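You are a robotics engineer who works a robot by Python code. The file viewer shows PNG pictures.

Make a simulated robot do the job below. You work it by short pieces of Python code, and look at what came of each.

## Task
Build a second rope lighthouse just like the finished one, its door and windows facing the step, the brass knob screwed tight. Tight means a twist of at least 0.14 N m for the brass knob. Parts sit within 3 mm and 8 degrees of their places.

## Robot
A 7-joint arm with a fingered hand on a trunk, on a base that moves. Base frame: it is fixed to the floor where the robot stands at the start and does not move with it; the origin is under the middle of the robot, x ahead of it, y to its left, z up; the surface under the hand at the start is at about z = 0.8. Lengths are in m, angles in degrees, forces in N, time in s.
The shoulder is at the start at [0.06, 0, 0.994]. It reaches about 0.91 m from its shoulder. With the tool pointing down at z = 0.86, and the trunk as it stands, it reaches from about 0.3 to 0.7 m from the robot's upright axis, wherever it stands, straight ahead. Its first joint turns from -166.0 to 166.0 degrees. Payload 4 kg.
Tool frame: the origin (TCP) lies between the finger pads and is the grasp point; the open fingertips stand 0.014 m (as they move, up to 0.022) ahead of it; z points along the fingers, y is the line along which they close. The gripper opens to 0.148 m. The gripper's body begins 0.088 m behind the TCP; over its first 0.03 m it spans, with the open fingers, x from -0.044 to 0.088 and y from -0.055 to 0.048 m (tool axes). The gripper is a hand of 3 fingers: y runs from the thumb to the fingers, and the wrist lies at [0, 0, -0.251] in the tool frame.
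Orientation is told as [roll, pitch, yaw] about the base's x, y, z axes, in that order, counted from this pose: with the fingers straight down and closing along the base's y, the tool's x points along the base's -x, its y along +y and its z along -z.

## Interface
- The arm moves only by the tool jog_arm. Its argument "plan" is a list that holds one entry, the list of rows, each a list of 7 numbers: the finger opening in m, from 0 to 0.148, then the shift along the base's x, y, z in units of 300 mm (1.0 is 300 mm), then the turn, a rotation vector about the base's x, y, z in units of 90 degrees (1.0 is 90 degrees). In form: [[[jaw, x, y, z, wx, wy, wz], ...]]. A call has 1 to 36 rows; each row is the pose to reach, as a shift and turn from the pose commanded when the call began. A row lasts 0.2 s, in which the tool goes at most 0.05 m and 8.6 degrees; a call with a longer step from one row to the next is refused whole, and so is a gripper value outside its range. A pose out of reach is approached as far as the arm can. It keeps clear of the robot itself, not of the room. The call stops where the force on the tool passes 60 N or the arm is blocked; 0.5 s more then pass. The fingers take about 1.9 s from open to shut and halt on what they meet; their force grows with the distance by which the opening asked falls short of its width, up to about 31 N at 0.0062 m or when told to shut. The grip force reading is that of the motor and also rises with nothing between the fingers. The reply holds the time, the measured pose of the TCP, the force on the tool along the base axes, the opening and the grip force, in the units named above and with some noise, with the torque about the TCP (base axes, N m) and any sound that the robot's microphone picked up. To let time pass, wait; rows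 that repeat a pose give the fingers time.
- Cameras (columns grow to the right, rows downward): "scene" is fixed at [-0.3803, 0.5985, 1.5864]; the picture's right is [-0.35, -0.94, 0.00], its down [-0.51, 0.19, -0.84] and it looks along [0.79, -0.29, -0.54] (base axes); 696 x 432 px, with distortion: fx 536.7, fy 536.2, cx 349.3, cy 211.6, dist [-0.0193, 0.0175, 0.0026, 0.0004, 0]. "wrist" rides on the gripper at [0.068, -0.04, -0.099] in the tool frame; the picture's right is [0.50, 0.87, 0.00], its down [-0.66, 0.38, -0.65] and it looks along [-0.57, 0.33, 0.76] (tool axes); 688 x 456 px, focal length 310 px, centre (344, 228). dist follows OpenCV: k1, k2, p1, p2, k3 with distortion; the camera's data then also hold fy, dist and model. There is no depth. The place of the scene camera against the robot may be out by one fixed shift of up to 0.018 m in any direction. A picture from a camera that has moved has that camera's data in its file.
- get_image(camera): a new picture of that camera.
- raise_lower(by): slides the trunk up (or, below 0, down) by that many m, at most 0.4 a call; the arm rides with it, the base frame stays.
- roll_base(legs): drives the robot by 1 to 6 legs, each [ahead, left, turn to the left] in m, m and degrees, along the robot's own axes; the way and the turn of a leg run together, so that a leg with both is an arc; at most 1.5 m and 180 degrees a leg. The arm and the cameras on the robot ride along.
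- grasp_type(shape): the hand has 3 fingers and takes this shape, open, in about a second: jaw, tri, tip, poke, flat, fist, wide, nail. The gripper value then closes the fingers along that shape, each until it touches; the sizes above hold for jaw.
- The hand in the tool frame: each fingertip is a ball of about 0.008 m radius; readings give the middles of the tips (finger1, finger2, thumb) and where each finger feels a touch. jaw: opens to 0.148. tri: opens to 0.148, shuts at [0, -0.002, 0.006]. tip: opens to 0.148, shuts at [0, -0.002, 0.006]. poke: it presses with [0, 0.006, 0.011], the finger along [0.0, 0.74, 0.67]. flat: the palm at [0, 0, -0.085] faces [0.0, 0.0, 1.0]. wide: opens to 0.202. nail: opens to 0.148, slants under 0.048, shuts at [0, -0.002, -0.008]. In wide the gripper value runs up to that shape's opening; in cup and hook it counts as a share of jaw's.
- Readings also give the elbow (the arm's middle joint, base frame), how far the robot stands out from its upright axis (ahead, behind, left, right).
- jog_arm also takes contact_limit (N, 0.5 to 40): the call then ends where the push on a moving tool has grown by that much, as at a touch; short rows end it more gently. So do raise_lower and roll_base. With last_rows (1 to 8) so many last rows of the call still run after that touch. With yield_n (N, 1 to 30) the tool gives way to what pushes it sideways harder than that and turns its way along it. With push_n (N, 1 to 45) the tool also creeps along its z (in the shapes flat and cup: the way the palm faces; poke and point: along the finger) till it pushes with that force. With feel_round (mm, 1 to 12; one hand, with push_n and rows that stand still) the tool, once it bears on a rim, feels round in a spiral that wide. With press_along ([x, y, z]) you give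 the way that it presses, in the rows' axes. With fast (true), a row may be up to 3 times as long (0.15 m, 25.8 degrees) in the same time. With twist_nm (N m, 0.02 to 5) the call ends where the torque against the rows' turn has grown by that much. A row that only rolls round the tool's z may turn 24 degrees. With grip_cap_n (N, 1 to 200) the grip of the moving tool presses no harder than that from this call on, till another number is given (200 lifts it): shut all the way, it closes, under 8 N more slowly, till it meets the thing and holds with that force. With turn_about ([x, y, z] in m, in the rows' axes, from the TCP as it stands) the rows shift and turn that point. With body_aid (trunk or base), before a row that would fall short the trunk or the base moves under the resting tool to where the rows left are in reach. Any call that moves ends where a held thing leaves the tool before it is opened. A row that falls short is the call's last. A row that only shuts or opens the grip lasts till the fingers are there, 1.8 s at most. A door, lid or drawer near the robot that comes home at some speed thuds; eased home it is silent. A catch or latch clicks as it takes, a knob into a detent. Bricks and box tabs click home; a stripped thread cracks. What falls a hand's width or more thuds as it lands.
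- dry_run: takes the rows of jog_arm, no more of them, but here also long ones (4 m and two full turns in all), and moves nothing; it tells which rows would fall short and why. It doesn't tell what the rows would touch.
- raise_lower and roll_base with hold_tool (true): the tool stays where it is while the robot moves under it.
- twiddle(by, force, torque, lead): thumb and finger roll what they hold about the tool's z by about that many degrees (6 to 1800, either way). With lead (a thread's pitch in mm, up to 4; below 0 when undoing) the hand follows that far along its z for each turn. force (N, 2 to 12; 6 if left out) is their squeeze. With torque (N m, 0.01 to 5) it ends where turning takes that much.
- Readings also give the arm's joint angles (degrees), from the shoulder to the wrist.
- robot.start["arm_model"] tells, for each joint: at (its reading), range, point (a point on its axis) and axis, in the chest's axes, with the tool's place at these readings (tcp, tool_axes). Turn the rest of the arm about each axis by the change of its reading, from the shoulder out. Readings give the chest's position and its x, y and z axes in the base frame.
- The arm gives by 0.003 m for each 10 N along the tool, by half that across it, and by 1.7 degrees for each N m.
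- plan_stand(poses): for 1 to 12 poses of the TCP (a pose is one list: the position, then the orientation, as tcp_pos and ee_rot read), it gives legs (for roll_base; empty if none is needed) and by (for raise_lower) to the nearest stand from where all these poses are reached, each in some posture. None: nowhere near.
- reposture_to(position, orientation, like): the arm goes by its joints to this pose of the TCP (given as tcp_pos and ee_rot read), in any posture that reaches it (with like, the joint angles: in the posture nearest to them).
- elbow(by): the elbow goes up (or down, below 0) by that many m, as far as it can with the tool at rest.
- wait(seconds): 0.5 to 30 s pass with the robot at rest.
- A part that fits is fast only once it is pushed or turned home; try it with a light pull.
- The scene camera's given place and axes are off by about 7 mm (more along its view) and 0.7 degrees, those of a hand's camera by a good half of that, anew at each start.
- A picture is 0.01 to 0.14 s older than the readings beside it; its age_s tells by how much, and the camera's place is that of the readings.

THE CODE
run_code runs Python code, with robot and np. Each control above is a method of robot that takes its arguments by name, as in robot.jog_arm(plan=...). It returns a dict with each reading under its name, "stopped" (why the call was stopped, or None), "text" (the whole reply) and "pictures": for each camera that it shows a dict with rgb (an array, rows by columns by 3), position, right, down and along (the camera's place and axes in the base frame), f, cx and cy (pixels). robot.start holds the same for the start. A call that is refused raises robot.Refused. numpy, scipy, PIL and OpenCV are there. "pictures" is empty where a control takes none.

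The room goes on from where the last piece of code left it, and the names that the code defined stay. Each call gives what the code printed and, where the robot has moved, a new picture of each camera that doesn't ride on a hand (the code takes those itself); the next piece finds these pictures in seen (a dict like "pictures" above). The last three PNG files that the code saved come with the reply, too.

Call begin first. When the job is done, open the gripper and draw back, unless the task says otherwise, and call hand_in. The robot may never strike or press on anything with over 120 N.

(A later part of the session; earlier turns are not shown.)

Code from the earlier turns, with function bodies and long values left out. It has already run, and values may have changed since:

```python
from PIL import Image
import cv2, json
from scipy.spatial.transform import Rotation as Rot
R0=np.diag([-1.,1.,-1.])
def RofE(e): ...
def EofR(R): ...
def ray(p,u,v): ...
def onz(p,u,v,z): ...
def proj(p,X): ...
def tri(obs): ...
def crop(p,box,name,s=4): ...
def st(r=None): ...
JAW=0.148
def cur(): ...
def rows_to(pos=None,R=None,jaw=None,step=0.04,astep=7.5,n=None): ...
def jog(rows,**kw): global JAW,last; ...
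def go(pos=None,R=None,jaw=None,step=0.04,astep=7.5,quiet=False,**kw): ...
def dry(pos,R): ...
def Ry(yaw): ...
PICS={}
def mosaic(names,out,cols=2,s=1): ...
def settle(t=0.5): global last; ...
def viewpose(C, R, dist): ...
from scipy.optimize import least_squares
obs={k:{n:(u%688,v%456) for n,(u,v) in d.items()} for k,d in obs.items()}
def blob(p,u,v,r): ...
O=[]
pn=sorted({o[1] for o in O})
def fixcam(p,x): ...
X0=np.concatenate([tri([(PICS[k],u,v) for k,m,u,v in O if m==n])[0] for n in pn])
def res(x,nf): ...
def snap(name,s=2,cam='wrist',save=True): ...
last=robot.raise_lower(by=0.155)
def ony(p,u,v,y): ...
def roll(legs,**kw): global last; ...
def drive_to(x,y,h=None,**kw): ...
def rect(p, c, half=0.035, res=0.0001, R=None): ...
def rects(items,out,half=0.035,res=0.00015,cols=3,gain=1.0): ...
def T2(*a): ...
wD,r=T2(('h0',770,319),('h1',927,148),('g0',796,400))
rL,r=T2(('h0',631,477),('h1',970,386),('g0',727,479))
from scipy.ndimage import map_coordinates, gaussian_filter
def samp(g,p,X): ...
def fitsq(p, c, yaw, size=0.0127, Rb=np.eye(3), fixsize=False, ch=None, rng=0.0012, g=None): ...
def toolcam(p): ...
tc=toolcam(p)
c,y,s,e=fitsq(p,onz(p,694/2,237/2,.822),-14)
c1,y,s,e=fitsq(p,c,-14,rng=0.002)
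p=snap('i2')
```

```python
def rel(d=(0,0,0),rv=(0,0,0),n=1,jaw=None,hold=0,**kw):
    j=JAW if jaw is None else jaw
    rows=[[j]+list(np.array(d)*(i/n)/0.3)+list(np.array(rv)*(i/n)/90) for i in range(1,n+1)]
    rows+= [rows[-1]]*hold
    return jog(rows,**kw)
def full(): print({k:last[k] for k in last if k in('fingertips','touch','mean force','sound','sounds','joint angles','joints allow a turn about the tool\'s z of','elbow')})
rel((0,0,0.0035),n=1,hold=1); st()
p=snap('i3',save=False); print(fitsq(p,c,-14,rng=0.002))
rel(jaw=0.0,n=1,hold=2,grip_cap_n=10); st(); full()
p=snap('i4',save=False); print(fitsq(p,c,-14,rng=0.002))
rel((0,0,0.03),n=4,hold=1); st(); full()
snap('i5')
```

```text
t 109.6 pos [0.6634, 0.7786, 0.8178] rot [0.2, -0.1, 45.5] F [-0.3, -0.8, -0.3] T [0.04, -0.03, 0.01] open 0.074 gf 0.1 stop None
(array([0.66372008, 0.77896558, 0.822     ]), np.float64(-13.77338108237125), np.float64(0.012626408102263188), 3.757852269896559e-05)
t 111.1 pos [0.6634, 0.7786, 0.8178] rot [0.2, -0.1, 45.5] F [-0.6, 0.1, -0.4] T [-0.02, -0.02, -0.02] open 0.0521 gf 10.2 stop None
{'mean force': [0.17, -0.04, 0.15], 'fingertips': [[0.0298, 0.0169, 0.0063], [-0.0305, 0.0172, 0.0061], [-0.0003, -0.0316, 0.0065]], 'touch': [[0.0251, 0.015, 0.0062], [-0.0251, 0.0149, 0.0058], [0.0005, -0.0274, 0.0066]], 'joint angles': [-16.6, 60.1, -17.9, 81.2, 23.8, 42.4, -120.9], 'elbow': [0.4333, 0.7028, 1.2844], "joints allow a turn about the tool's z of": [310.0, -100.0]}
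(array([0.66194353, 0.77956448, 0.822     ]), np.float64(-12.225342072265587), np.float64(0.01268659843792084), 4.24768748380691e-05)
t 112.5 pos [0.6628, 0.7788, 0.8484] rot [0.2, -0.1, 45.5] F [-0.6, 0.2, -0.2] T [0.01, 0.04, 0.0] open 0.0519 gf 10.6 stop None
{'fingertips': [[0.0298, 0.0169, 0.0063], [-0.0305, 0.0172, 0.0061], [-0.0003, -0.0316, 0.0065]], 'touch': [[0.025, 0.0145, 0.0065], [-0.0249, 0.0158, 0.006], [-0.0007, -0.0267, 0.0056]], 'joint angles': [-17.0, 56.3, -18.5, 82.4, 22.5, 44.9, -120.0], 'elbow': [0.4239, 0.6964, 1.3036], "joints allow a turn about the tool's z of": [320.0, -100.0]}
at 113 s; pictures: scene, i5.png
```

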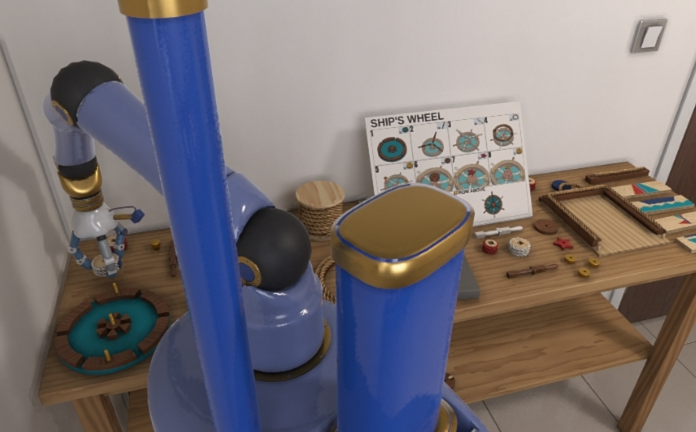

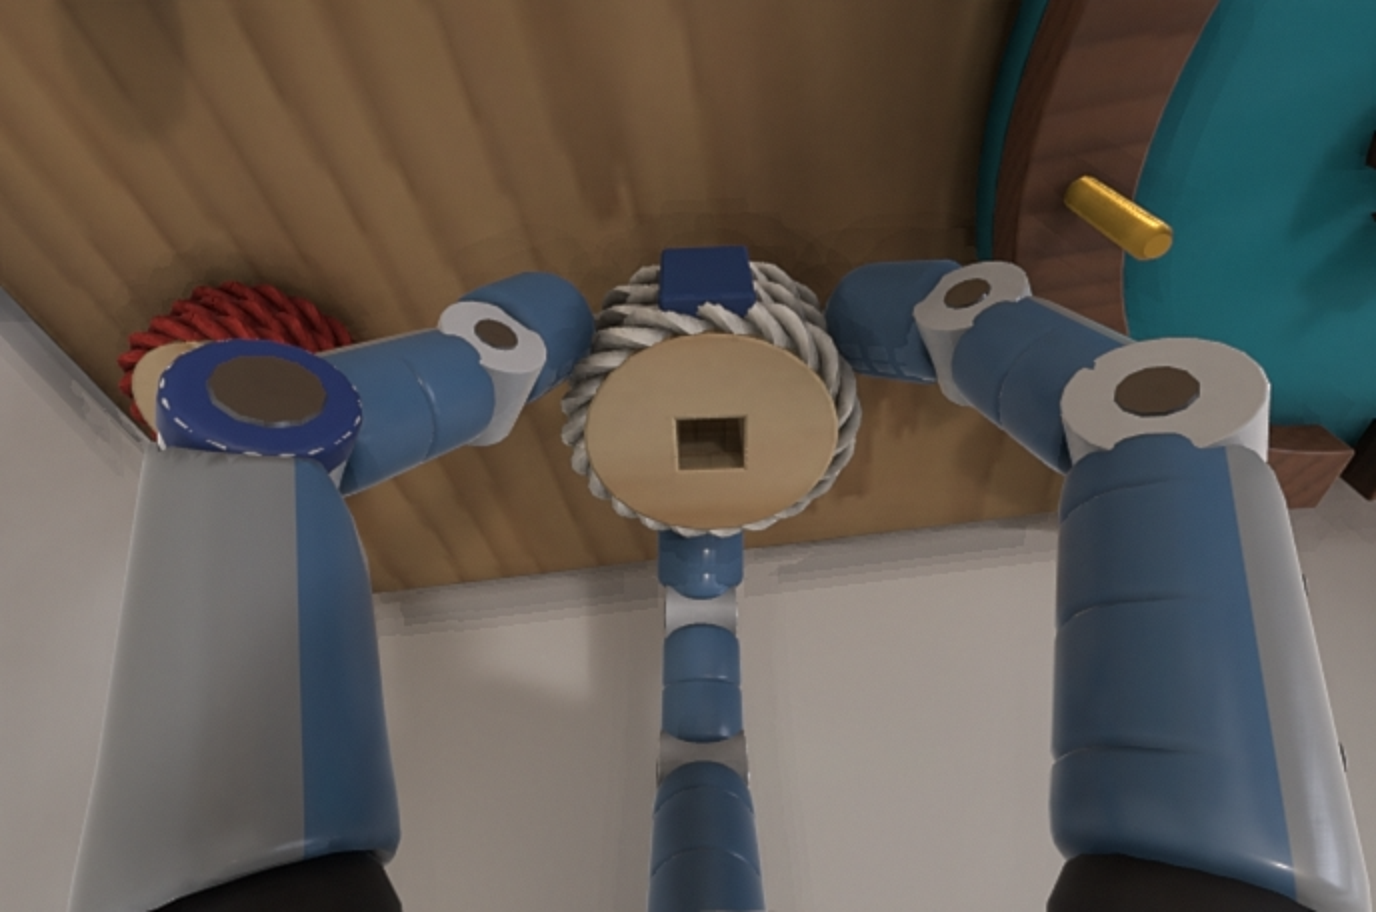

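```python
def handcam(p):
    # camera in a frame that rides on the tool: origin TCP, equal to base axes when ee_rot=(0,0,0)
    q=toolcam(p)
    for k in('position','right','down','along'): q[k]=R0@q[k]
    return q
hc=handcam(PICS['i5']); r=fitsq(hc,onz(hc,711/2,443/2,0.0042),-57.7); print(r)
hc=handcam(PICS['i4']); r=fitsq(hc,r[0],-57.7); print(r)
go([0.64,0.74,0.98],Ry(40))
go([0.60,0.62,1.14],Ry(25))
go([0.52,0.30,1.14],Ry(-15))
go([0.402,0.089,1.12],Ry(-47))
go([0.402,0.089,1.07],Ry(-47)); settle(); st(); full(); snap('j0')
```

```text
(array([-0.00072449,  0.00281019,  0.0042    ]), np.float64(-57.905115616683574), np.float64(0.01275554660552753), 6.029376733440938e-05)
(array([-0.00032073,  0.00172655,  0.0042    ]), np.float64(-57.730746249125126), np.float64(0.01268362039555439), 4.5101530919056955e-05)
t 113.8 pos [0.6399, 0.7404, 0.9805] rot [0.1, -0.3, 40.1] F [0.2, -0.2, -0.2] T [-0.01, 0.02, -0.02] open 0.0519 gf 10.4 stop None
t 115.4 pos [0.5996, 0.6207, 1.1391] rot [0.3, 0.4, 25.0] F [-0.3, 0.3, -0.2] T [0.0, 0.01, 0.0] open 0.0519 gf 9.9 stop None
t 117.7 pos [0.5206, 0.2986, 1.1412] rot [-0.2, 0.0, -14.9] F [-0.3, -0.4, -0.4] T [-0.02, 0.03, 0.01] open 0.0523 gf 10.5 stop None
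t 119.6 pos [0.4016, 0.0903, 1.1188] rot [0.0, 0.1, -46.8] F [-0.5, 0.2, 0.4] T [0.0, -0.01, 0.02] open 0.0523 gf 9.9 stop None
t 120.4 pos [0.4027, 0.0891, 1.0688] rot [-0.1, 0.1, -47.3] F [0.7, 0.3, 0.9] T [-0.01, -0.01, -0.03] open 0.0523 gf 9.5 stop None
t 120.9 pos [0.4031, 0.0889, 1.0692] rot [-0.2, 0.0, -47.3] F [-0.6, 0.4, 0.2] T [0.03, 0.01, 0.02] open 0.0523 gf 10.0 stop None
{'mean force': [0.3, -0.11, -0.56], 'fingertips': [[0.0297, 0.0181, 0.0051], [-0.0295, 0.018, 0.0055], [-0.0003, -0.0316, 0.0065]], 'touch': [[0.025, 0.0149, 0.0054], [-0.0257, 0.016, 0.0058], [-0.0001, -0.0272, 0.006]], 'joint angles': [47.0, 33.8, -58.2, 96.4, 30.7, 67.3, -130.6], 'elbow': [0.3712, 0.399, 1.4126]}
at 121 s; pictures: scene, j0.png
```

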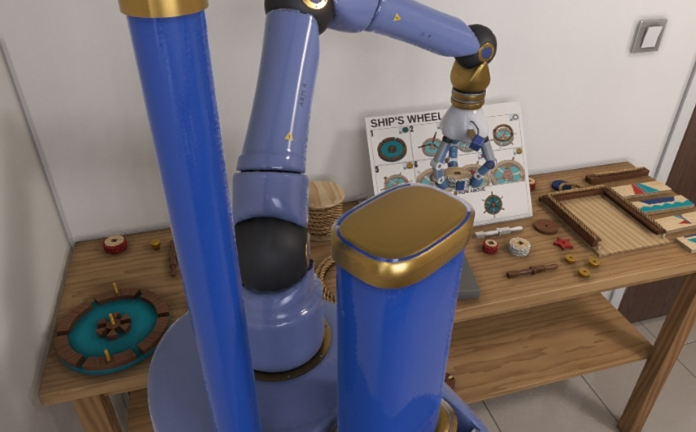

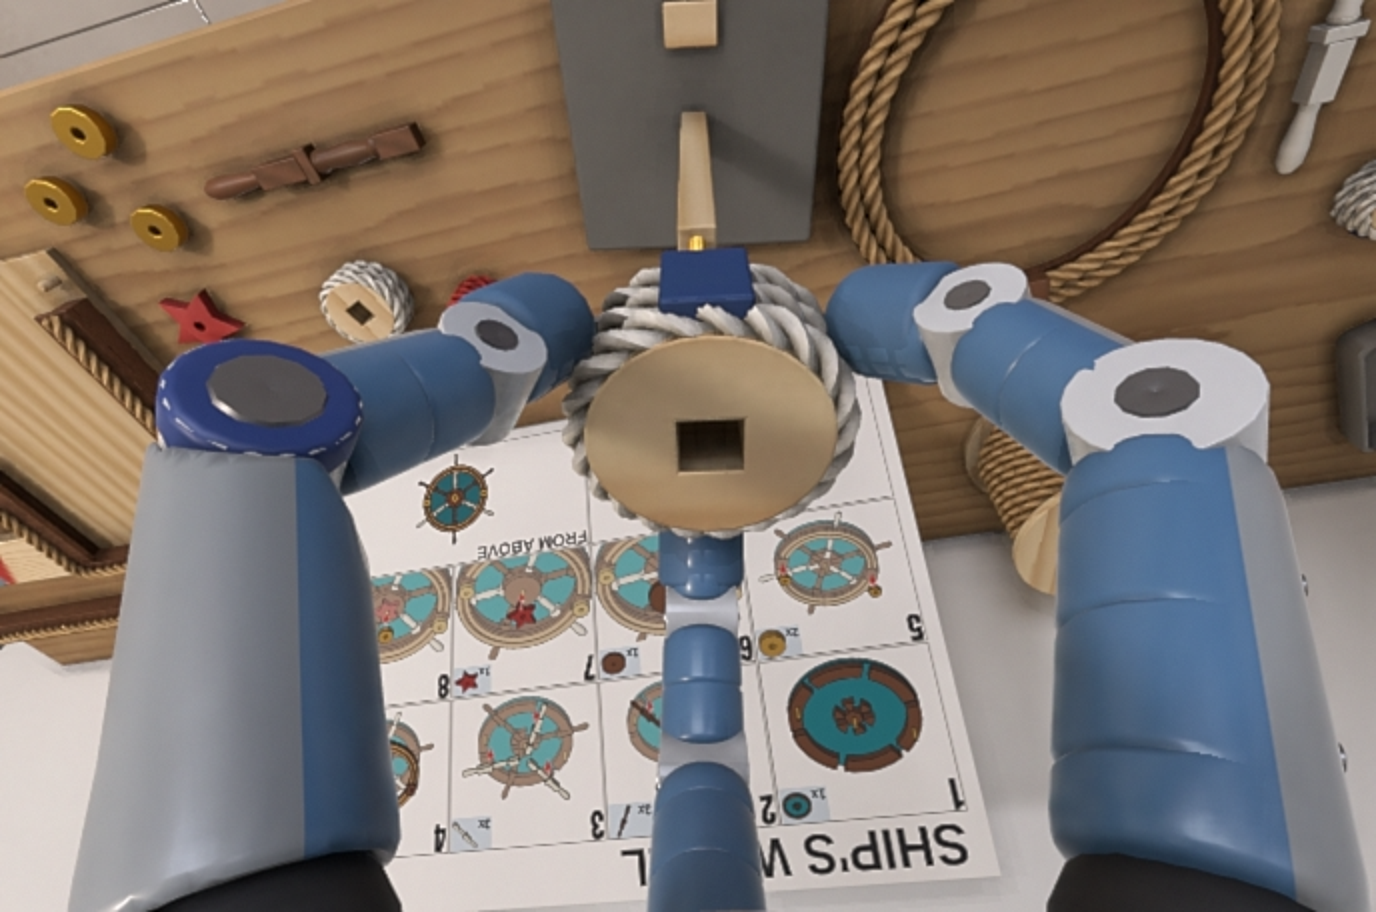

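```python
go([0.42,0.0845,1.085],Ry(-47)); settle(); st(); snap('j1',save=False)
def crops(items,out,s=8,cols=None):
    ims=[]
    for k,box in items:
        im=Image.fromarray(PICS[k]['rgb']).crop(box); ims.append(np.array(im.resize((im.width*s,im.height*s),Image.BICUBIC)))
    H=max(i.shape[0] for i in ims); ims=[np.pad(i,((0,H-i.shape[0]),(0,4),(0,0))) for i in ims]
    Image.fromarray(np.hstack(ims)).save(out)
crops([('j0',(320,30,380,140)),('j1',(320,10,380,140))],'a.png',8)
crops([('p0',(370,125,420,205)),('p1',(305,100,345,180)),('p2',(350,175,395,255))],'b.png',10)
```

```text
t 121.8 pos [0.4185, 0.0845, 1.0851] rot [0.4, 0.0, -46.8] F [-0.1, -0.5, -0.9] T [-0.02, -0.04, 0.01] open 0.0523 gf 10.5 stop None
t 122.3 pos [0.4188, 0.0845, 1.0866] rot [0.1, -0.2, -46.9] F [-0.9, -0.9, -0.4] T [-0.02, 0.01, 0.0] open 0.0523 gf 10.4 stop None
at 122 s; pictures: scene, a.png, b.png
```

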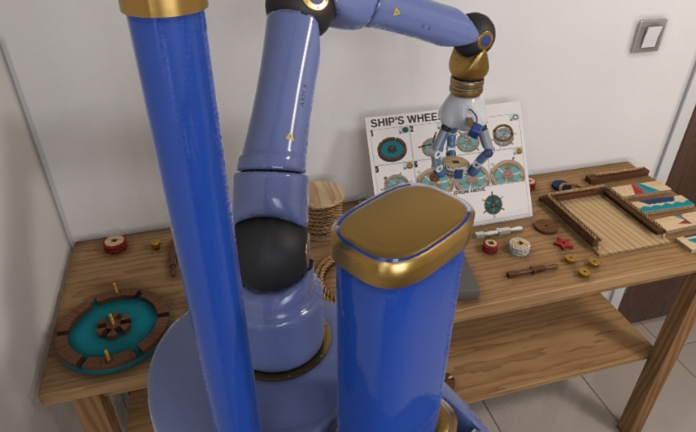

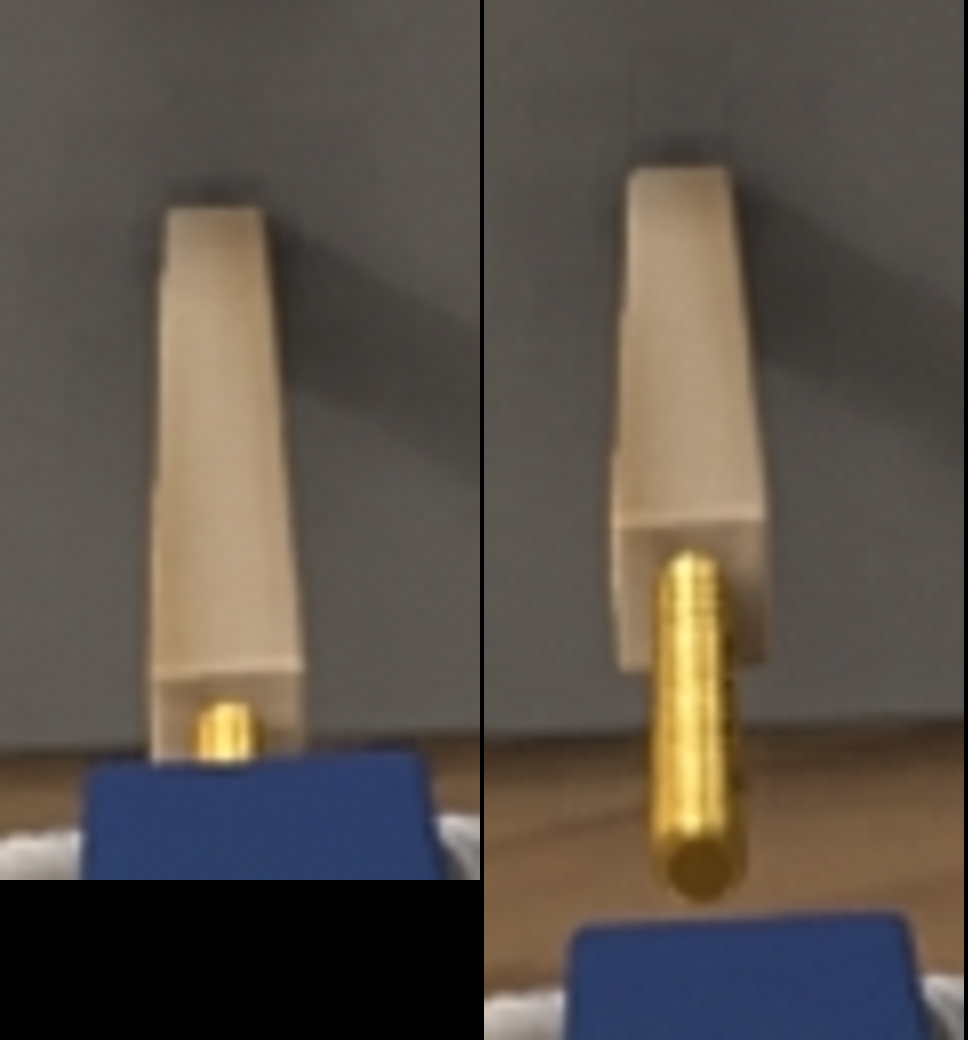

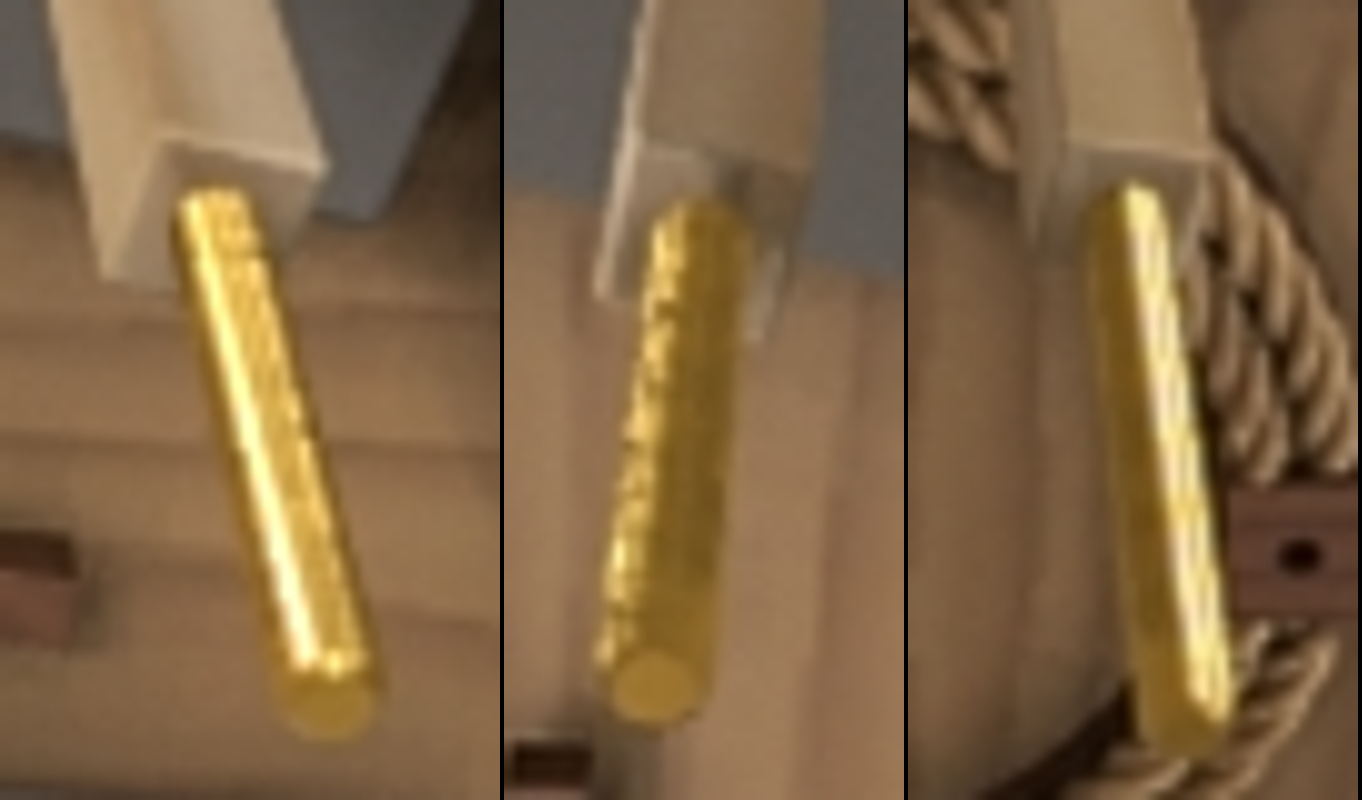

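```python
def cp(k,box,s,X,Y): return (PICS[k],box[0]+X/s-0.5,box[1]+Y/s-0.5)
rod=[cp('p0',(370,125),10,328,708),cp('p1',(305,100),10,151,686),cp('p2',(350,175),10,274,730),cp('j1',(320,10),8,215,868)]
print('rod',tri(rod),tri(rod[:3]))
sh=[cp('p0',(370,125),10,216,222),cp('p1',(305,100),10,199,240),cp('j1',(320,10),8,207,594)]
print('shoulder',tri(sh))
for z in(0.972,0.976):
    P=[onz(*cp('j1',(320,10),8,*a),z) for a in[(128,524),(282,517),(284,664),(135,669)]]
    print(z,np.mean(P,0).round(4),[round(np.linalg.norm(P[i]-P[i-1]),4) for i in range(4)],np.degrees(np.arctan2(*(P[1]-P[0])[1::-1]))-90)
    P=[onz(*cp('j0',(320,30),8,*a),z) for a in[(149,668),(304,663)]]; print(np.mean(P,0).round(4),np.linalg.norm(P[1]-P[0]))
for z in(0.822,0.825):
    for k,b,pts in[('j1',(320,10),[(145,170),(245,167)]),('j0',(320,30),[(166,209),(262,207)])]:
        P=[onz(*cp(k,b,8,*a),z) for a in pts]; print('foot',z,np.mean(P,0).round(4),np.linalg.norm(P[1]-P[0]))
print(onz(*rod[3],1.030))
def edgeline(p,A,B,rng=0.003,sign=1,n=30,g=None):
    # fit a straight edge near segment A-B on the horizontal plane; sign=+1: brighter to the left of A->B
    A=np.array(A,float);B=np.array(B,float); t=(B-A)/np.linalg.norm(B-A); nn=np.array([-t[1],t[0],0])
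    if g is None: g=p['rgb'].astype(float).mean(2)
    Q=[]
    for f in np.linspace(0,1,n):
        rr=np.linspace(-rng,rng,61); v=samp(g,p,A+f*(B-A)+rr[:,None]*nn); d=sign*np.gradient(gaussian_filter(v,1.5)); d=np.clip(d-0.5*d.max(),0,None)
        if d.sum()>0: Q.append(A+f*(B-A)+nn*(d*rr).sum()/d.sum())
    Q=np.array(Q); s=(Q-A)@t; e=(Q-A)@nn
    x=least_squares(lambda x:x[0]+x[1]*s-e,[0,0],loss='soft_l1',f_scale=1e-4,x_scale=[1e-3,0.01]).x
    mid=A+t*s.mean()+nn*(x[0]+x[1]*s.mean())
    return mid,np.degrees(np.arctan2(t[1],t[0])+x[1]),np.std(x[0]+x[1]*s-e)
def basefit(p,c,yaw,half=0.0625,z=0.822,sides=(0,1,3),span=None):
    rgb=p['rgb'].astype(float); g=(rgb[...,0]-rgb[...,2])/(rgb.sum(2)+1)*255; out={}
    for k in sides:
        a=np.radians(yaw+90*k); n=np.array([np.cos(a),np.sin(a),0]); t=np.array([-n[1],n[0],0]); C=np.array([c[0],c[1],z])
        lo,hi=(span or {}).get(k,(-0.04,0.04))
        m,ang,e=edgeline(p,C+n*half+t*lo,C+n*half+t*hi,rng=0.005,sign=-1,g=g)
        out[k]=(round(float((m-C)@n),4),round(float((ang-90*k-90+180)%360-180),2),round(float(e),5))
    return out
for k in('j0','j1'): print(k,basefit(PICS[k],(0.402,0.089),-14.7,span={1:(-0.05,0.01),3:(-0.01,0.05)}))
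```

```text
rod (array([0.40227136, 0.0884242 , 1.0308987 ]), [array([0. , 0.6]), array([-1.6,  0.8]), array([-0.5, -1. ]), array([1.6, 0.1])]) (array([0.40240309, 0.0887653 , 1.03082034]), [array([0.6, 0.7]), array([-1.3,  0.1]), array([-0.7, -0.7])])
shoulder (array([0.40256775, 0.08821925, 0.9739975 ]), [array([-1.4,  0.7]), array([-0.7, -0.2]), array([ 1.1, -0.3])])
0.972 [0.4032 0.0873 0.972 ] [np.float64(0.0108), np.float64(0.012), np.float64(0.011), np.float64(0.012)] -14.77490177795498
[0.397  0.0904 0.972 ] 0.012067739242613746
0.976 [0.4021 0.0876 0.976 ] [np.float64(0.0106), np.float64(0.0117), np.float64(0.0107), np.float64(0.0118)] -14.77490177795518
[0.3956 0.0908 0.976 ] 0.011817882796161182
foot 0.822 [0.397  0.0889 0.822 ] 0.012310653534872063
foot 0.822 [0.396  0.0906 0.822 ] 0.011851149315025475
foot 0.825 [0.3965 0.089  0.825 ] 0.012207463618117927
foot 0.825 [0.3954 0.0907 0.825 ] 0.011747553771700538
[0.40230939 0.0876058  1.03      ]
j0 {0: (0.0604, -13.75, 0.0013), 1: (0.0629, -15.25, 0.00016), 3: (0.0624, -14.85, 0.00013)}
j1 {0: (0.0629, -14.89, 0.00074), 1: (0.0617, -15.1, 0.00013), 3: (0.0637, -14.97, 0.00015)}
at 122 s; pictures: none, as the robot has not moved
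```

```python
go([0.402,0.086,1.065],Ry(-47.1)); settle(); st()
p0,_=cur(); cmd=np.zeros(3)
for d in [(0.0005,0,0)]*4+[(-0.0005,0,0)]*4+[(0,0.0005,0)]*3+[(0,-0.0005,0)]*3+[(0,0,-0.001)]*3:
    rel(d,hold=2); cmd+=d; print((cmd*1000).round(1),((cur()[0]-p0)*1000).round(1),last['ee_rot'],last['clock'])
```

```text
t 122.8 pos [0.4019, 0.0852, 1.064] rot [0.2, -0.2, -46.9] F [0.4, 0.0, 0.4] T [0.02, 0.01, 0.01] open 0.0523 gf 10.3 stop None
t 123.3 pos [0.4019, 0.0852, 1.0643] rot [0.2, -0.1, -47.0] F [-0.3, -0.1, 0.2] T [-0.01, 0.04, 0.01] open 0.0523 gf 10.0 stop None
[0.5 0.  0. ] [ 1.  -0.6  0.2] [0.2, -0.1, -47.0] 124.0
[1. 0. 0.] [ 1.  -0.6  0.2] [0.2, -0.1, -47.0] 124.7
[1.5 0.  0. ] [2.9 0.1 0.5] [0.1, 0.0, -47.0] 125.4
[2. 0. 0.] [ 1.9  0.5 -0.8] [0.2, -0.1, -47.0] 126.1
[1.5 0.  0. ] [ 1.9  0.5 -0.8] [0.2, -0.1, -47.0] 126.8
[1. 0. 0.] [ 1.4  0.5 -0.8] [0.2, 0.0, -47.0] 127.6
[0.5 0.  0. ] [-0.5 -0.1  0.9] [0.1, 0.0, -47.0] 128.3
[0. 0. 0.] [-0.5 -0.1  0.9] [0.2, -0.1, -47.0] 129.0
[0.  0.5 0. ] [-0.5 -0.1  0.9] [0.2, -0.1, -47.0] 129.7
[0. 1. 0.] [-0.5 -0.1  0.9] [0.2, -0.1, -47.0] 130.4
[0.  1.5 0. ] [ 1.7  1.2 -0.7] [0.1, -0.1, -47.0] 131.1
[0. 1. 0.] [ 1.7  1.2 -0.7] [0.1, -0.1, -47.0] 131.8
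[0.  0.5 0. ] [2.  0.3 0.5] [0.2, -0.1, -47.0] 132.5
[0. 0. 0.] [2.  0.4 0.6] [0.2, -0.1, -47.0] 133.2
[ 0.  0. -1.] [ 0.6  0.4 -1.2] [0.2, -0.1, -47.0] 134.1
[ 0.  0. -2.] [ 1.6 -0.2 -1.3] [0.2, -0.1, -47.0] 134.7
[ 0.  0. -3.] [ 1.5 -0.3 -2.6] [0.2, -0.1, -47.0] 135.4
at 135 s; pictures: scene
```

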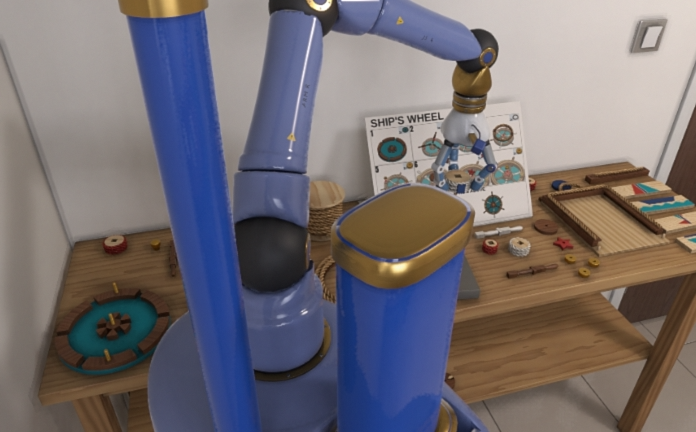

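```python
def woodg(p,red=False):
    rgb=p['rgb'].astype(float)
    return rgb[...,1] if red else (rgb[...,0]-rgb[...,2])/(rgb.sum(2)+1)*255
def fitcirc(p,c,r,g,rng=0.002,sign=-1,Rb=np.eye(3),angs=None,ret=False):
    c=np.array(c,float); angs=np.arange(0,360,6) if angs is None else np.array(angs)
    for it in range(4):
        A=[];b=[];pts=[]
        for a in np.radians(angs):
            n=np.array([np.cos(a),np.sin(a),0]); rr=np.linspace(-rng,rng,41)
            v=samp(g,p,c+((r+rr)[:,None]*n)@Rb.T); d=sign*np.gradient(gaussian_filter(v,1.5)); d=np.clip(d-0.5*d.max(),0,None)
            if d.sum()<=0: continue
            e=(d*rr).sum()/d.sum(); A.append([n[0],n[1],1]); b.append(e); pts.append(c+Rb@((r+e)*n))
        A=np.array(A);b=np.array(b); x=least_squares(lambda x:A@x-b,np.zeros(3),loss='cauchy',f_scale=1.5e-4,x_scale=1e-3).x
        c=c+Rb@np.array([x[0],x[1],0]); r+=x[2]
    if ret: return c,r,proj(p,np.array(pts))
    return c,r,float(np.median(np.abs(A@x-b)))
for k in('h0','h1','i0','i1','i2','i3','i4'):
    p=PICS[k]; c0=fitsq(p,(0.6627,0.779,0.822),-14,rng=0.0025); cc=fitcirc(p,c0[0],0.0235,woodg(p)); print(k,c0[0].round(4),round(c0[2],5),cc[0].round(4),round(cc[1],5),round(cc[2],5),p['position'][2].round(4))
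p=snap('j2',save=False)
for k in('i4','i5','j0','j2'):
    hc=handcam(PICS[k]); r=fitsq(hc,(-0.0007,0.0025,0.0042),-57.7); cc=fitcirc(hc,r[0],0.0235,woodg(hc)); print(k,r[0].round(4),round(r[1],1),round(r[2],5),cc[0].round(4),round(cc[1],5),hc['position'].round(4))
crops([('i4',(270,110,440,280)),('j2',(270,110,440,280))],'a.png',4)
```

```text
h0 [0.6618 0.7798 0.822 ] 0.01241 [0.6616 0.7795 0.822 ] 0.02434 0.00041 1.0657
h1 [0.6626 0.781  0.822 ] 0.01253 [0.6624 0.7809 0.822 ] 0.02434 0.00029 1.0661
i0 [0.6631 0.7786 0.822 ] 0.01245 [0.6629 0.7783 0.822 ] 0.02435 0.00031 1.0152
i1 [0.6625 0.7781 0.822 ] 0.01249 [0.6623 0.7778 0.822 ] 0.024 0.00019 0.9531
i2 [0.663  0.7791 0.822 ] 0.01269 [0.6629 0.7788 0.822 ] 0.02427 0.00014 0.9106
i3 [0.6637 0.779  0.822 ] 0.01262 [0.6636 0.7787 0.822 ] 0.02427 0.00018 0.9132
i4 [0.6619 0.7796 0.822 ] 0.01268 [0.6618 0.7792 0.822 ] 0.02433 0.00013 0.9131
i4 [-0.0003  0.0017  0.0042] -57.7 0.01268 [-0.0007  0.0015  0.0042] 0.0243 [-0.0638 -0.0399  0.0956]
i5 [-0.0007  0.0028  0.0042] -57.9 0.01276 [-0.001   0.0027  0.0042] 0.02431 [-0.0643 -0.0391  0.0958]
j0 [0.0002 0.0018 0.0042] -57.5 0.01307 [-0.0022  0.0002  0.0042] 0.02438 [-0.0659 -0.0415  0.0959]
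j2 [-0.001   0.0029  0.0042] -58.8 0.01284 [-0.0035  0.0013  0.0042] 0.0242 [-0.0662 -0.04    0.095 ]
at 135 s; pictures: a.png
```

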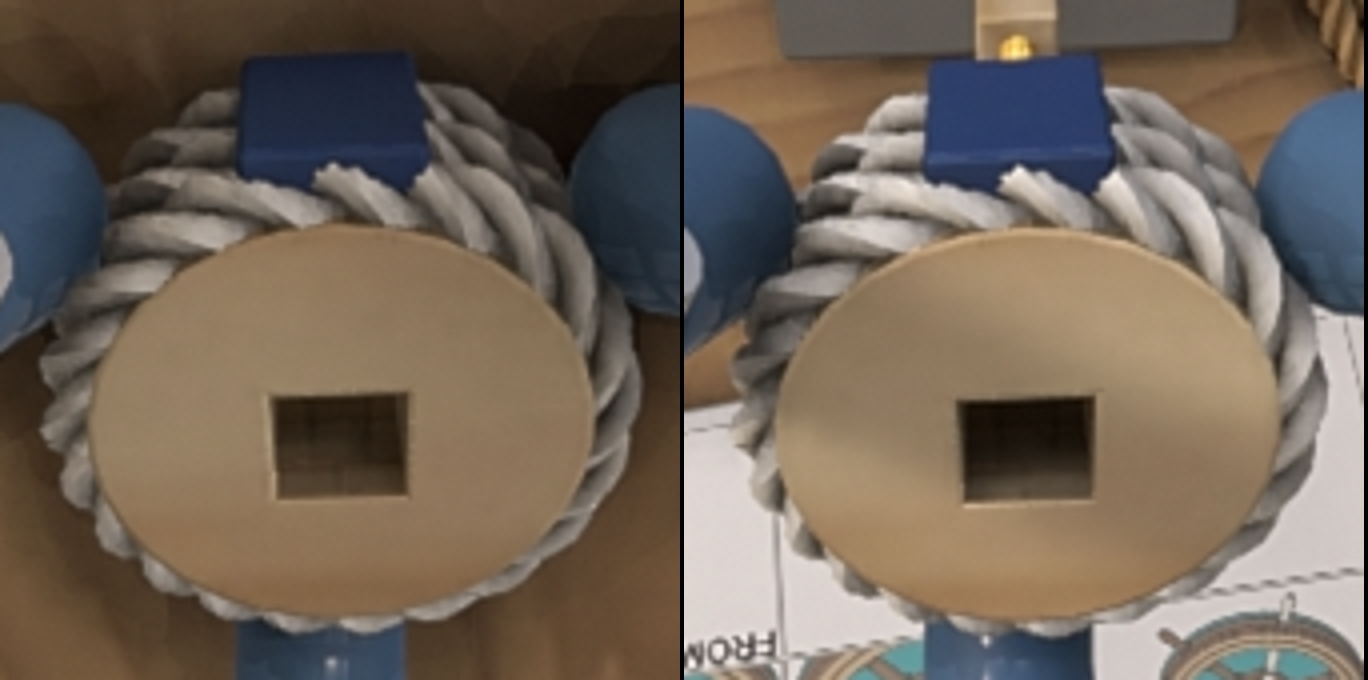

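```python
L=[];LR=[]
for k,p in PICS.items():
    if p['f']!=310: continue
    h=handcam(p); Rc=np.stack([h['right'],h['down'],h['along']],1); L.append(h['position']); LR.append(Rc)
    print(k,(h['position']*1000).round(1),Rot.from_matrix(Rc@LR[0].T).as_rotvec(degrees=True).round(2))
for i in range(3):
    settle(); p=snap('t',save=False); print(handcam(p)['position'].round(4),last['tcp_pos'],last['ee_rot'],p['position'].round(4))
```

```text
s1 [-65.2 -39.6  93.6] [ 0.  0. -0.]
s2 [-63.9 -39.6  96. ] [ 0.05 -0.11 -0.07]
c0 [-66.5 -40.1  95.2] [-0.02 -0.03 -0.19]
c1 [-63.7 -41.   96.2] [-0.07  0.02 -0.33]
c2 [-64.8 -38.8  94.8] [-0.06 -0.19 -0.18]
c3 [-65.5 -39.6  95.9] [ 0.02  0.03 -0.18]
c4 [-64.2 -41.9  95.3] [ 0.15 -0.25 -0.07]
c5 [-63.4 -39.4  94.3] [ 0.11 -0.1  -0.13]
p0 [-64.6 -40.   96. ] [ 0.05 -0.04 -0.18]
p1 [-65.3 -39.2  96.3] [ 0.11 -0.06 -0.09]
p2 [-63.1 -39.5  96.2] [ 0.06  0.02 -0.1 ]
f0 [-66.4 -39.5  96.5] [-0.04 -0.14 -0.05]
f1 [-63.8 -39.2  94.8] [-0.09 -0.1  -0.17]
f2 [-65.2 -39.3  95.6] [-0.04 -0.03 -0.09]
f3 [-64.8 -38.6  96.9] [-0.03  0.02 -0.22]
f4 [-65.6 -38.6  96.5] [-0.07 -0.01  0.05]
f5 [-62.9 -39.2  95.7] [-0.03  0.07 -0.18]
f6 [-63.6 -41.1  95.9] [-0.03 -0.02 -0.11]
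g0 [-63.1 -40.   95.4] [ 0.03 -0.12 -0.14]
g1 [-65.4 -39.1  95.7] [ 0.08  0.12 -0.31]
h0 [-62.9 -39.3  94.6] [ 0.11  0.05 -0.11]
h1 [-65.  -39.2  95.1] [-0.02  0.04 -0.14]
h2 [-64.7 -39.1  95. ] [ 0.2   0.08 -0.09]
i0 [-64.5 -40.8  94.3] [-0.   -0.08 -0.16]
i1 [-64.4 -38.5  93.4] [ 0.07 -0.   -0.16]
i2 [-64.7 -39.4  96.1] [-0.03  0.06 -0.27]
i3 [-63.9 -40.   95.7] [ 0.13 -0.04 -0.14]
i4 [-63.8 -39.9  95.6] [ 0.13 -0.07 -0.14]
i5 [-64.3 -39.1  95.8] [ 0.12 -0.04 -0.06]
j0 [-65.9 -41.5  95.9] [ 0.02 -0.02 -0.07]
j1 [-63.4 -40.6  93.6] [ 0.08  0.05 -0.17]
j2 [-66.2 -40.   95. ] [-0.06 -0.04 -0.03]
[-0.0662 -0.0399  0.095 ] [0.4033, 0.0849, 1.0617] [0.2, -0.1, -47.0] [0.3286 0.106  1.1564]
[-0.0661 -0.04    0.095 ] [0.4033, 0.085, 1.0617] [0.2, -0.1, -47.0] [0.3286 0.106  1.1564]
[-0.0662 -0.0401  0.095 ] [0.4034, 0.085, 1.0617] [0.2, -0.1, -47.0] [0.3286 0.106  1.1564]
at 137 s; pictures: scene
```

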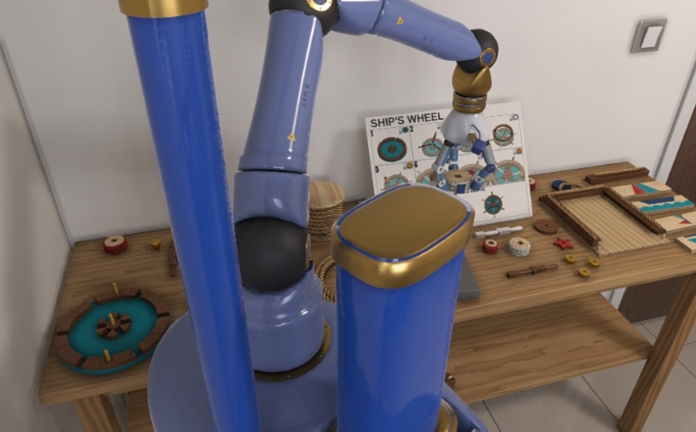

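```python
HP=np.mean(L,0); HR=Rot.from_matrix(np.array(LR)).mean().as_matrix()
def camfrom(p,hp,hr,mixpos=0.,mixrot=0.):
    s=p['state']; Rw=Rot.from_euler('xyz',s['ee_rot'],degrees=True).as_matrix(); q=dict(p)
    q['position']=np.array(s['tcp_pos'])+Rw@hp; q['right'],q['down'],q['along']=(Rw@hr).T
    return q
def res2(x):
    hp=HP+x[:3]; hr=HR@Rot.from_rotvec(x[3:6]).as_matrix(); X=x[6:].reshape(-1,3); cams={k:camfrom(PICS[k],hp,hr) for k in obs}
    return np.concatenate([proj(cams[k],X[pn.index(n)])[0]-[u,v] for k,n,u,v in O])
sol2=least_squares(res2,np.r_[np.zeros(6),X0],loss='soft_l1',f_scale=0.5,x_scale=0.001)
print(sol2.x[:6].round(5),np.sqrt(np.mean(sol2.fun**2)))
print(dict(zip(pn,sol2.x[6:].reshape(-1,3).round(4).tolist())))
for k in obs: print(k,np.mean([r for o,r in zip(O,sol2.fun.reshape(-1,2)) if o[0]==k],0).round(2))
for k in('h0','h1','i0','i1','i2','i3'):
    p=camfrom(PICS[k],HP,HR); c0=fitsq(p,(0.6627,0.779,0.822),-14,rng=0.0025); print(k,c0[0].round(4),round(c0[1],2))
```

```text
[-0.00146 -0.00013  0.00288 -0.00393 -0.00466  0.00779] 0.9395737424645684
{'A': [0.313, -0.2187, 0.8132], 'B': [0.335, -0.2659, 0.8136], 'C': [0.3655, -0.2234, 0.8132], 'disc': [0.4984, -0.2583, 0.8097], 'rB': [0.6808, -0.338, 0.8284], 'rS': [0.4668, -0.071, 0.8269], 'star': [0.4238, -0.2517, 0.8097], 'wM': [0.4436, -0.1355, 0.8242]}
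c0 [-0.16 -0.96]
c1 [-1.67  1.13]
c2 [-0.  0.]
c3 [ 1.9  -0.08]
c4 [-0.53 -0.1 ]
c5 [0.8  0.74]
s1 [ 0.69 -0.22]
s2 [-0.91 -0.24]
h0 [0.6608 0.7793 0.822 ] -13.91
h1 [0.663  0.7803 0.822 ] -14.01
i0 [0.6622 0.7798 0.822 ] -14.58
i1 [0.6636 0.7783 0.822 ] -14.25
i2 [0.6631 0.7787 0.822 ] -13.94
i3 [0.6631 0.7783 0.822 ] -13.75
at 137 s; pictures: none, as the robot has not moved
```

```python
def handcam(p):
    q=dict(p); q['position']=HP.copy(); q['right'],q['down'],q['along']=HR.T; return q
def track(a,b,box):
    A=cv2.cvtColor(a['rgb'],cv2.COLOR_RGB2GRAY).astype(np.float32);B=cv2.cvtColor(b['rgb'],cv2.COLOR_RGB2GRAY).astype(np.float32)
    x0,y0,x1,y1=box; W=np.array([[1,0,x0],[0,1,y0]],np.float32)
    m=cv2.matchTemplate(B[max(0,y0-15):y1+15,x0-15:x1+15],A[y0:y1,x0:x1],cv2.TM_CCOEFF_NORMED); iy,ix=np.unravel_index(m.argmax(),m.shape)
    W[0,2]=x0-15+ix; W[1,2]=max(0,y0-15)+iy
    cc,W=cv2.findTransformECC(A[y0:y1,x0:x1],B,W,cv2.MOTION_TRANSLATION,(3,50,1e-5),None,1)
    return W[0,2]-x0,W[1,2]-y0
go([0.418,0.0845,1.07],Ry(-47.1)); settle(); a=snap('t0',save=False)
uv=proj(a,[0.4025,0.088,0.974])[0]; box=(int(uv[0])-16,int(uv[1])-16,int(uv[0])+16,int(uv[1])+12); print(box)
P0=onz(a,*uv,0.974)
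p0,_=cur(); cmd=np.zeros(3)
for d in [(0.0005,0,0)]*4+[(-0.0005,0,0)]*4+[(0,0.0005,0)]*3+[(0,-0.0005,0)]*3:
    rel(d,hold=2); cmd+=d; b=snap('t1',save=False); du=track(a,b,box); mv=P0-onz(a,uv[0]+du[0],uv[1]+du[1],0.974)
    print((cmd*1000).round(1),'read',((cur()[0]-p0)*1000).round(1),'cam',((b['position']-a['position'])*1000).round(1),'seen',(mv*1000).round(2)[:2],last['ee_rot'])
```

```text
t 137.6 pos [0.4172, 0.0844, 1.0706] rot [-0.1, 0.4, -47.5] F [-0.2, 0.3, -0.5] T [0.03, 0.0, 0.04] open 0.0512 gf 10.5 stop None
(328, 78, 360, 106)
[0.5 0.  0. ] read [0. 0. 0.] cam [-0.  0.  0.] seen [-0.1   0.01] [-0.1, 0.4, -47.5]
[1. 0. 0.] read [ 2.2 -0.1 -1.4] cam [-0.9 -0.6 -0.3] seen [ 0.8  -0.46] [-0.1, 0.4, -47.5]
[1.5 0.  0. ] read [ 2.4  0.  -1.2] cam [-0.8 -0.5 -0.2] seen [ 0.83 -0.44] [-0.1, 0.4, -47.5]
[2. 0. 0.] read [ 2.4  0.  -1.2] cam [-0.8 -0.5 -0.2] seen [ 0.8  -0.45] [-0.1, 0.4, -47.5]
[1.5 0.  0. ] read [ 2.4  0.  -1.2] cam [-0.8 -0.5 -0.2] seen [ 0.82 -0.42] [-0.1, 0.4, -47.5]
[1. 0. 0.] read [ 2.4  0.  -1.2] cam [-0.8 -0.5 -0.2] seen [ 0.82 -0.44] [-0.1, 0.4, -47.5]
[0.5 0.  0. ] read [ 0.4  0.5 -0.9] cam [-0.5 -0.1 -1.1] seen [-0.17 -0.16] [-0.1, 0.4, -47.5]
[0. 0. 0.] read [ 0.4  0.5 -1. ] cam [-0.5 -0.1 -1.2] seen [-0.17 -0.13] [-0.1, 0.4, -47.5]
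[0.  0.5 0. ] read [ 0.4  0.5 -1. ] cam [-0.5 -0.1 -1.2] seen [-0.18 -0.13] [-0.1, 0.4, -47.5]
[0. 1. 0.] read [-0.2  1.8 -0.7] cam [-1.3  1.6  0.2] seen [-0.46  1.  ] [-0.1, 0.4, -47.5]
[0.  1.5 0. ] read [-0.2  1.8 -0.7] cam [-1.3  1.6  0.2] seen [-0.52  1.06] [-0.1, 0.4, -47.5]
[0. 1. 0.] read [-0.2  1.8 -1.1] cam [-1.3  1.5 -0.2] seen [-0.59  1.05] [-0.1, 0.4, -47.5]
[0.  0.5 0. ] read [-0.1  1.8 -1.1] cam [-1.3  1.5 -0.1] seen [-0.6   1.05] [-0.1, 0.4, -47.5]
[0. 0. 0.] read [-0.4  0.4 -1.5] cam [-0.7  0.  -0.2] seen [-1.02  0.02] [-0.1, 0.4, -47.5]
at 148 s; pictures: scene
```

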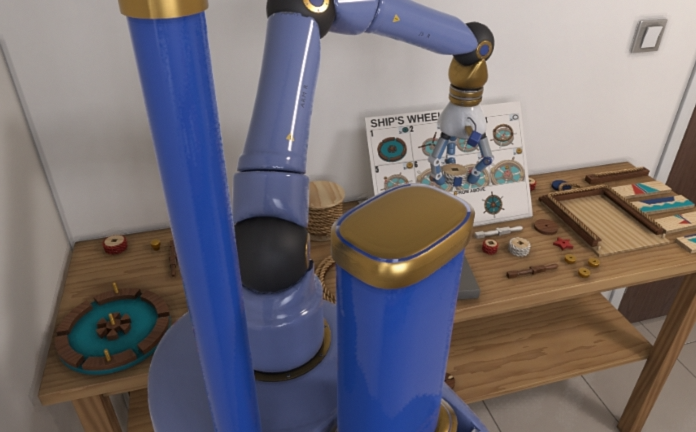

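```python
def Rz(a): return Rot.from_euler('z',a,degrees=True).as_matrix()
hc=handcam(PICS['t1']); hole=fitsq(hc,(-0.0007,0.0025,0.0042),-57.7,rng=0.002); print(hole)
POST=np.array([0.4024,0.0882]); PYAW=-15.0; ZSH=0.974; ZROD=1.031
tgt=POST-(Rz(-47.1)@hole[0])[:2]; print(tgt)
go([*tgt,1.06],Ry(-47.1)); settle(); st()
p=snap('k0',save=False)
rel((0,0,-0.055),n=14,contact_limit=2.5); st(); settle(); st(); full()
p=snap('k1'); 
crops([('k0',(300,30,400,140)),('k1',(290,180,410,330))],'a.png',6)
```

```text
(array([-0.00065585,  0.0024107 ,  0.0042    ]), np.float64(-58.48051277299561), np.float64(0.012565162351210569), 5.010702403034539e-05)
[0.40108051 0.08607855]
t 148.6 pos [0.4025, 0.088, 1.0615] rot [0.3, -0.2, -46.8] F [-0.2, 0.0, 0.1] T [-0.03, 0.02, 0.01] open 0.0518 gf 9.6 stop None
t 149.1 pos [0.4022, 0.088, 1.0616] rot [0.3, -0.1, -46.8] F [-0.3, 0.3, 0.0] T [-0.02, -0.01, 0.01] open 0.0518 gf 10.1 stop None
t 152.4 pos [0.402, 0.0865, 1.0066] rot [0.2, 0.0, -47.1] F [0.2, -0.2, 0.0] T [0.02, -0.02, -0.02] open 0.0518 gf 10.4 stop None
t 152.9 pos [0.402, 0.0864, 1.0065] rot [0.2, -0.1, -47.0] F [-0.7, 0.0, 0.5] T [0.02, 0.01, -0.03] open 0.0518 gf 9.8 stop None
{'mean force': [-0.48, 0.23, -0.37], 'fingertips': [[0.0296, 0.0181, 0.0051], [-0.0297, 0.0178, 0.0066], [-0.0003, -0.0316, 0.0065]], 'touch': [[0.0242, 0.0155, 0.0048], [-0.0253, 0.0165, 0.0063], [0.0001, -0.0269, 0.0058]], 'joint angles': [50.8, 38.3, -52.8, 100.7, 35.3, 59.1, -134.5], 'elbow': [0.3864, 0.3773, 1.397]}
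at 153 s; pictures: scene, k1.png, a.png
```

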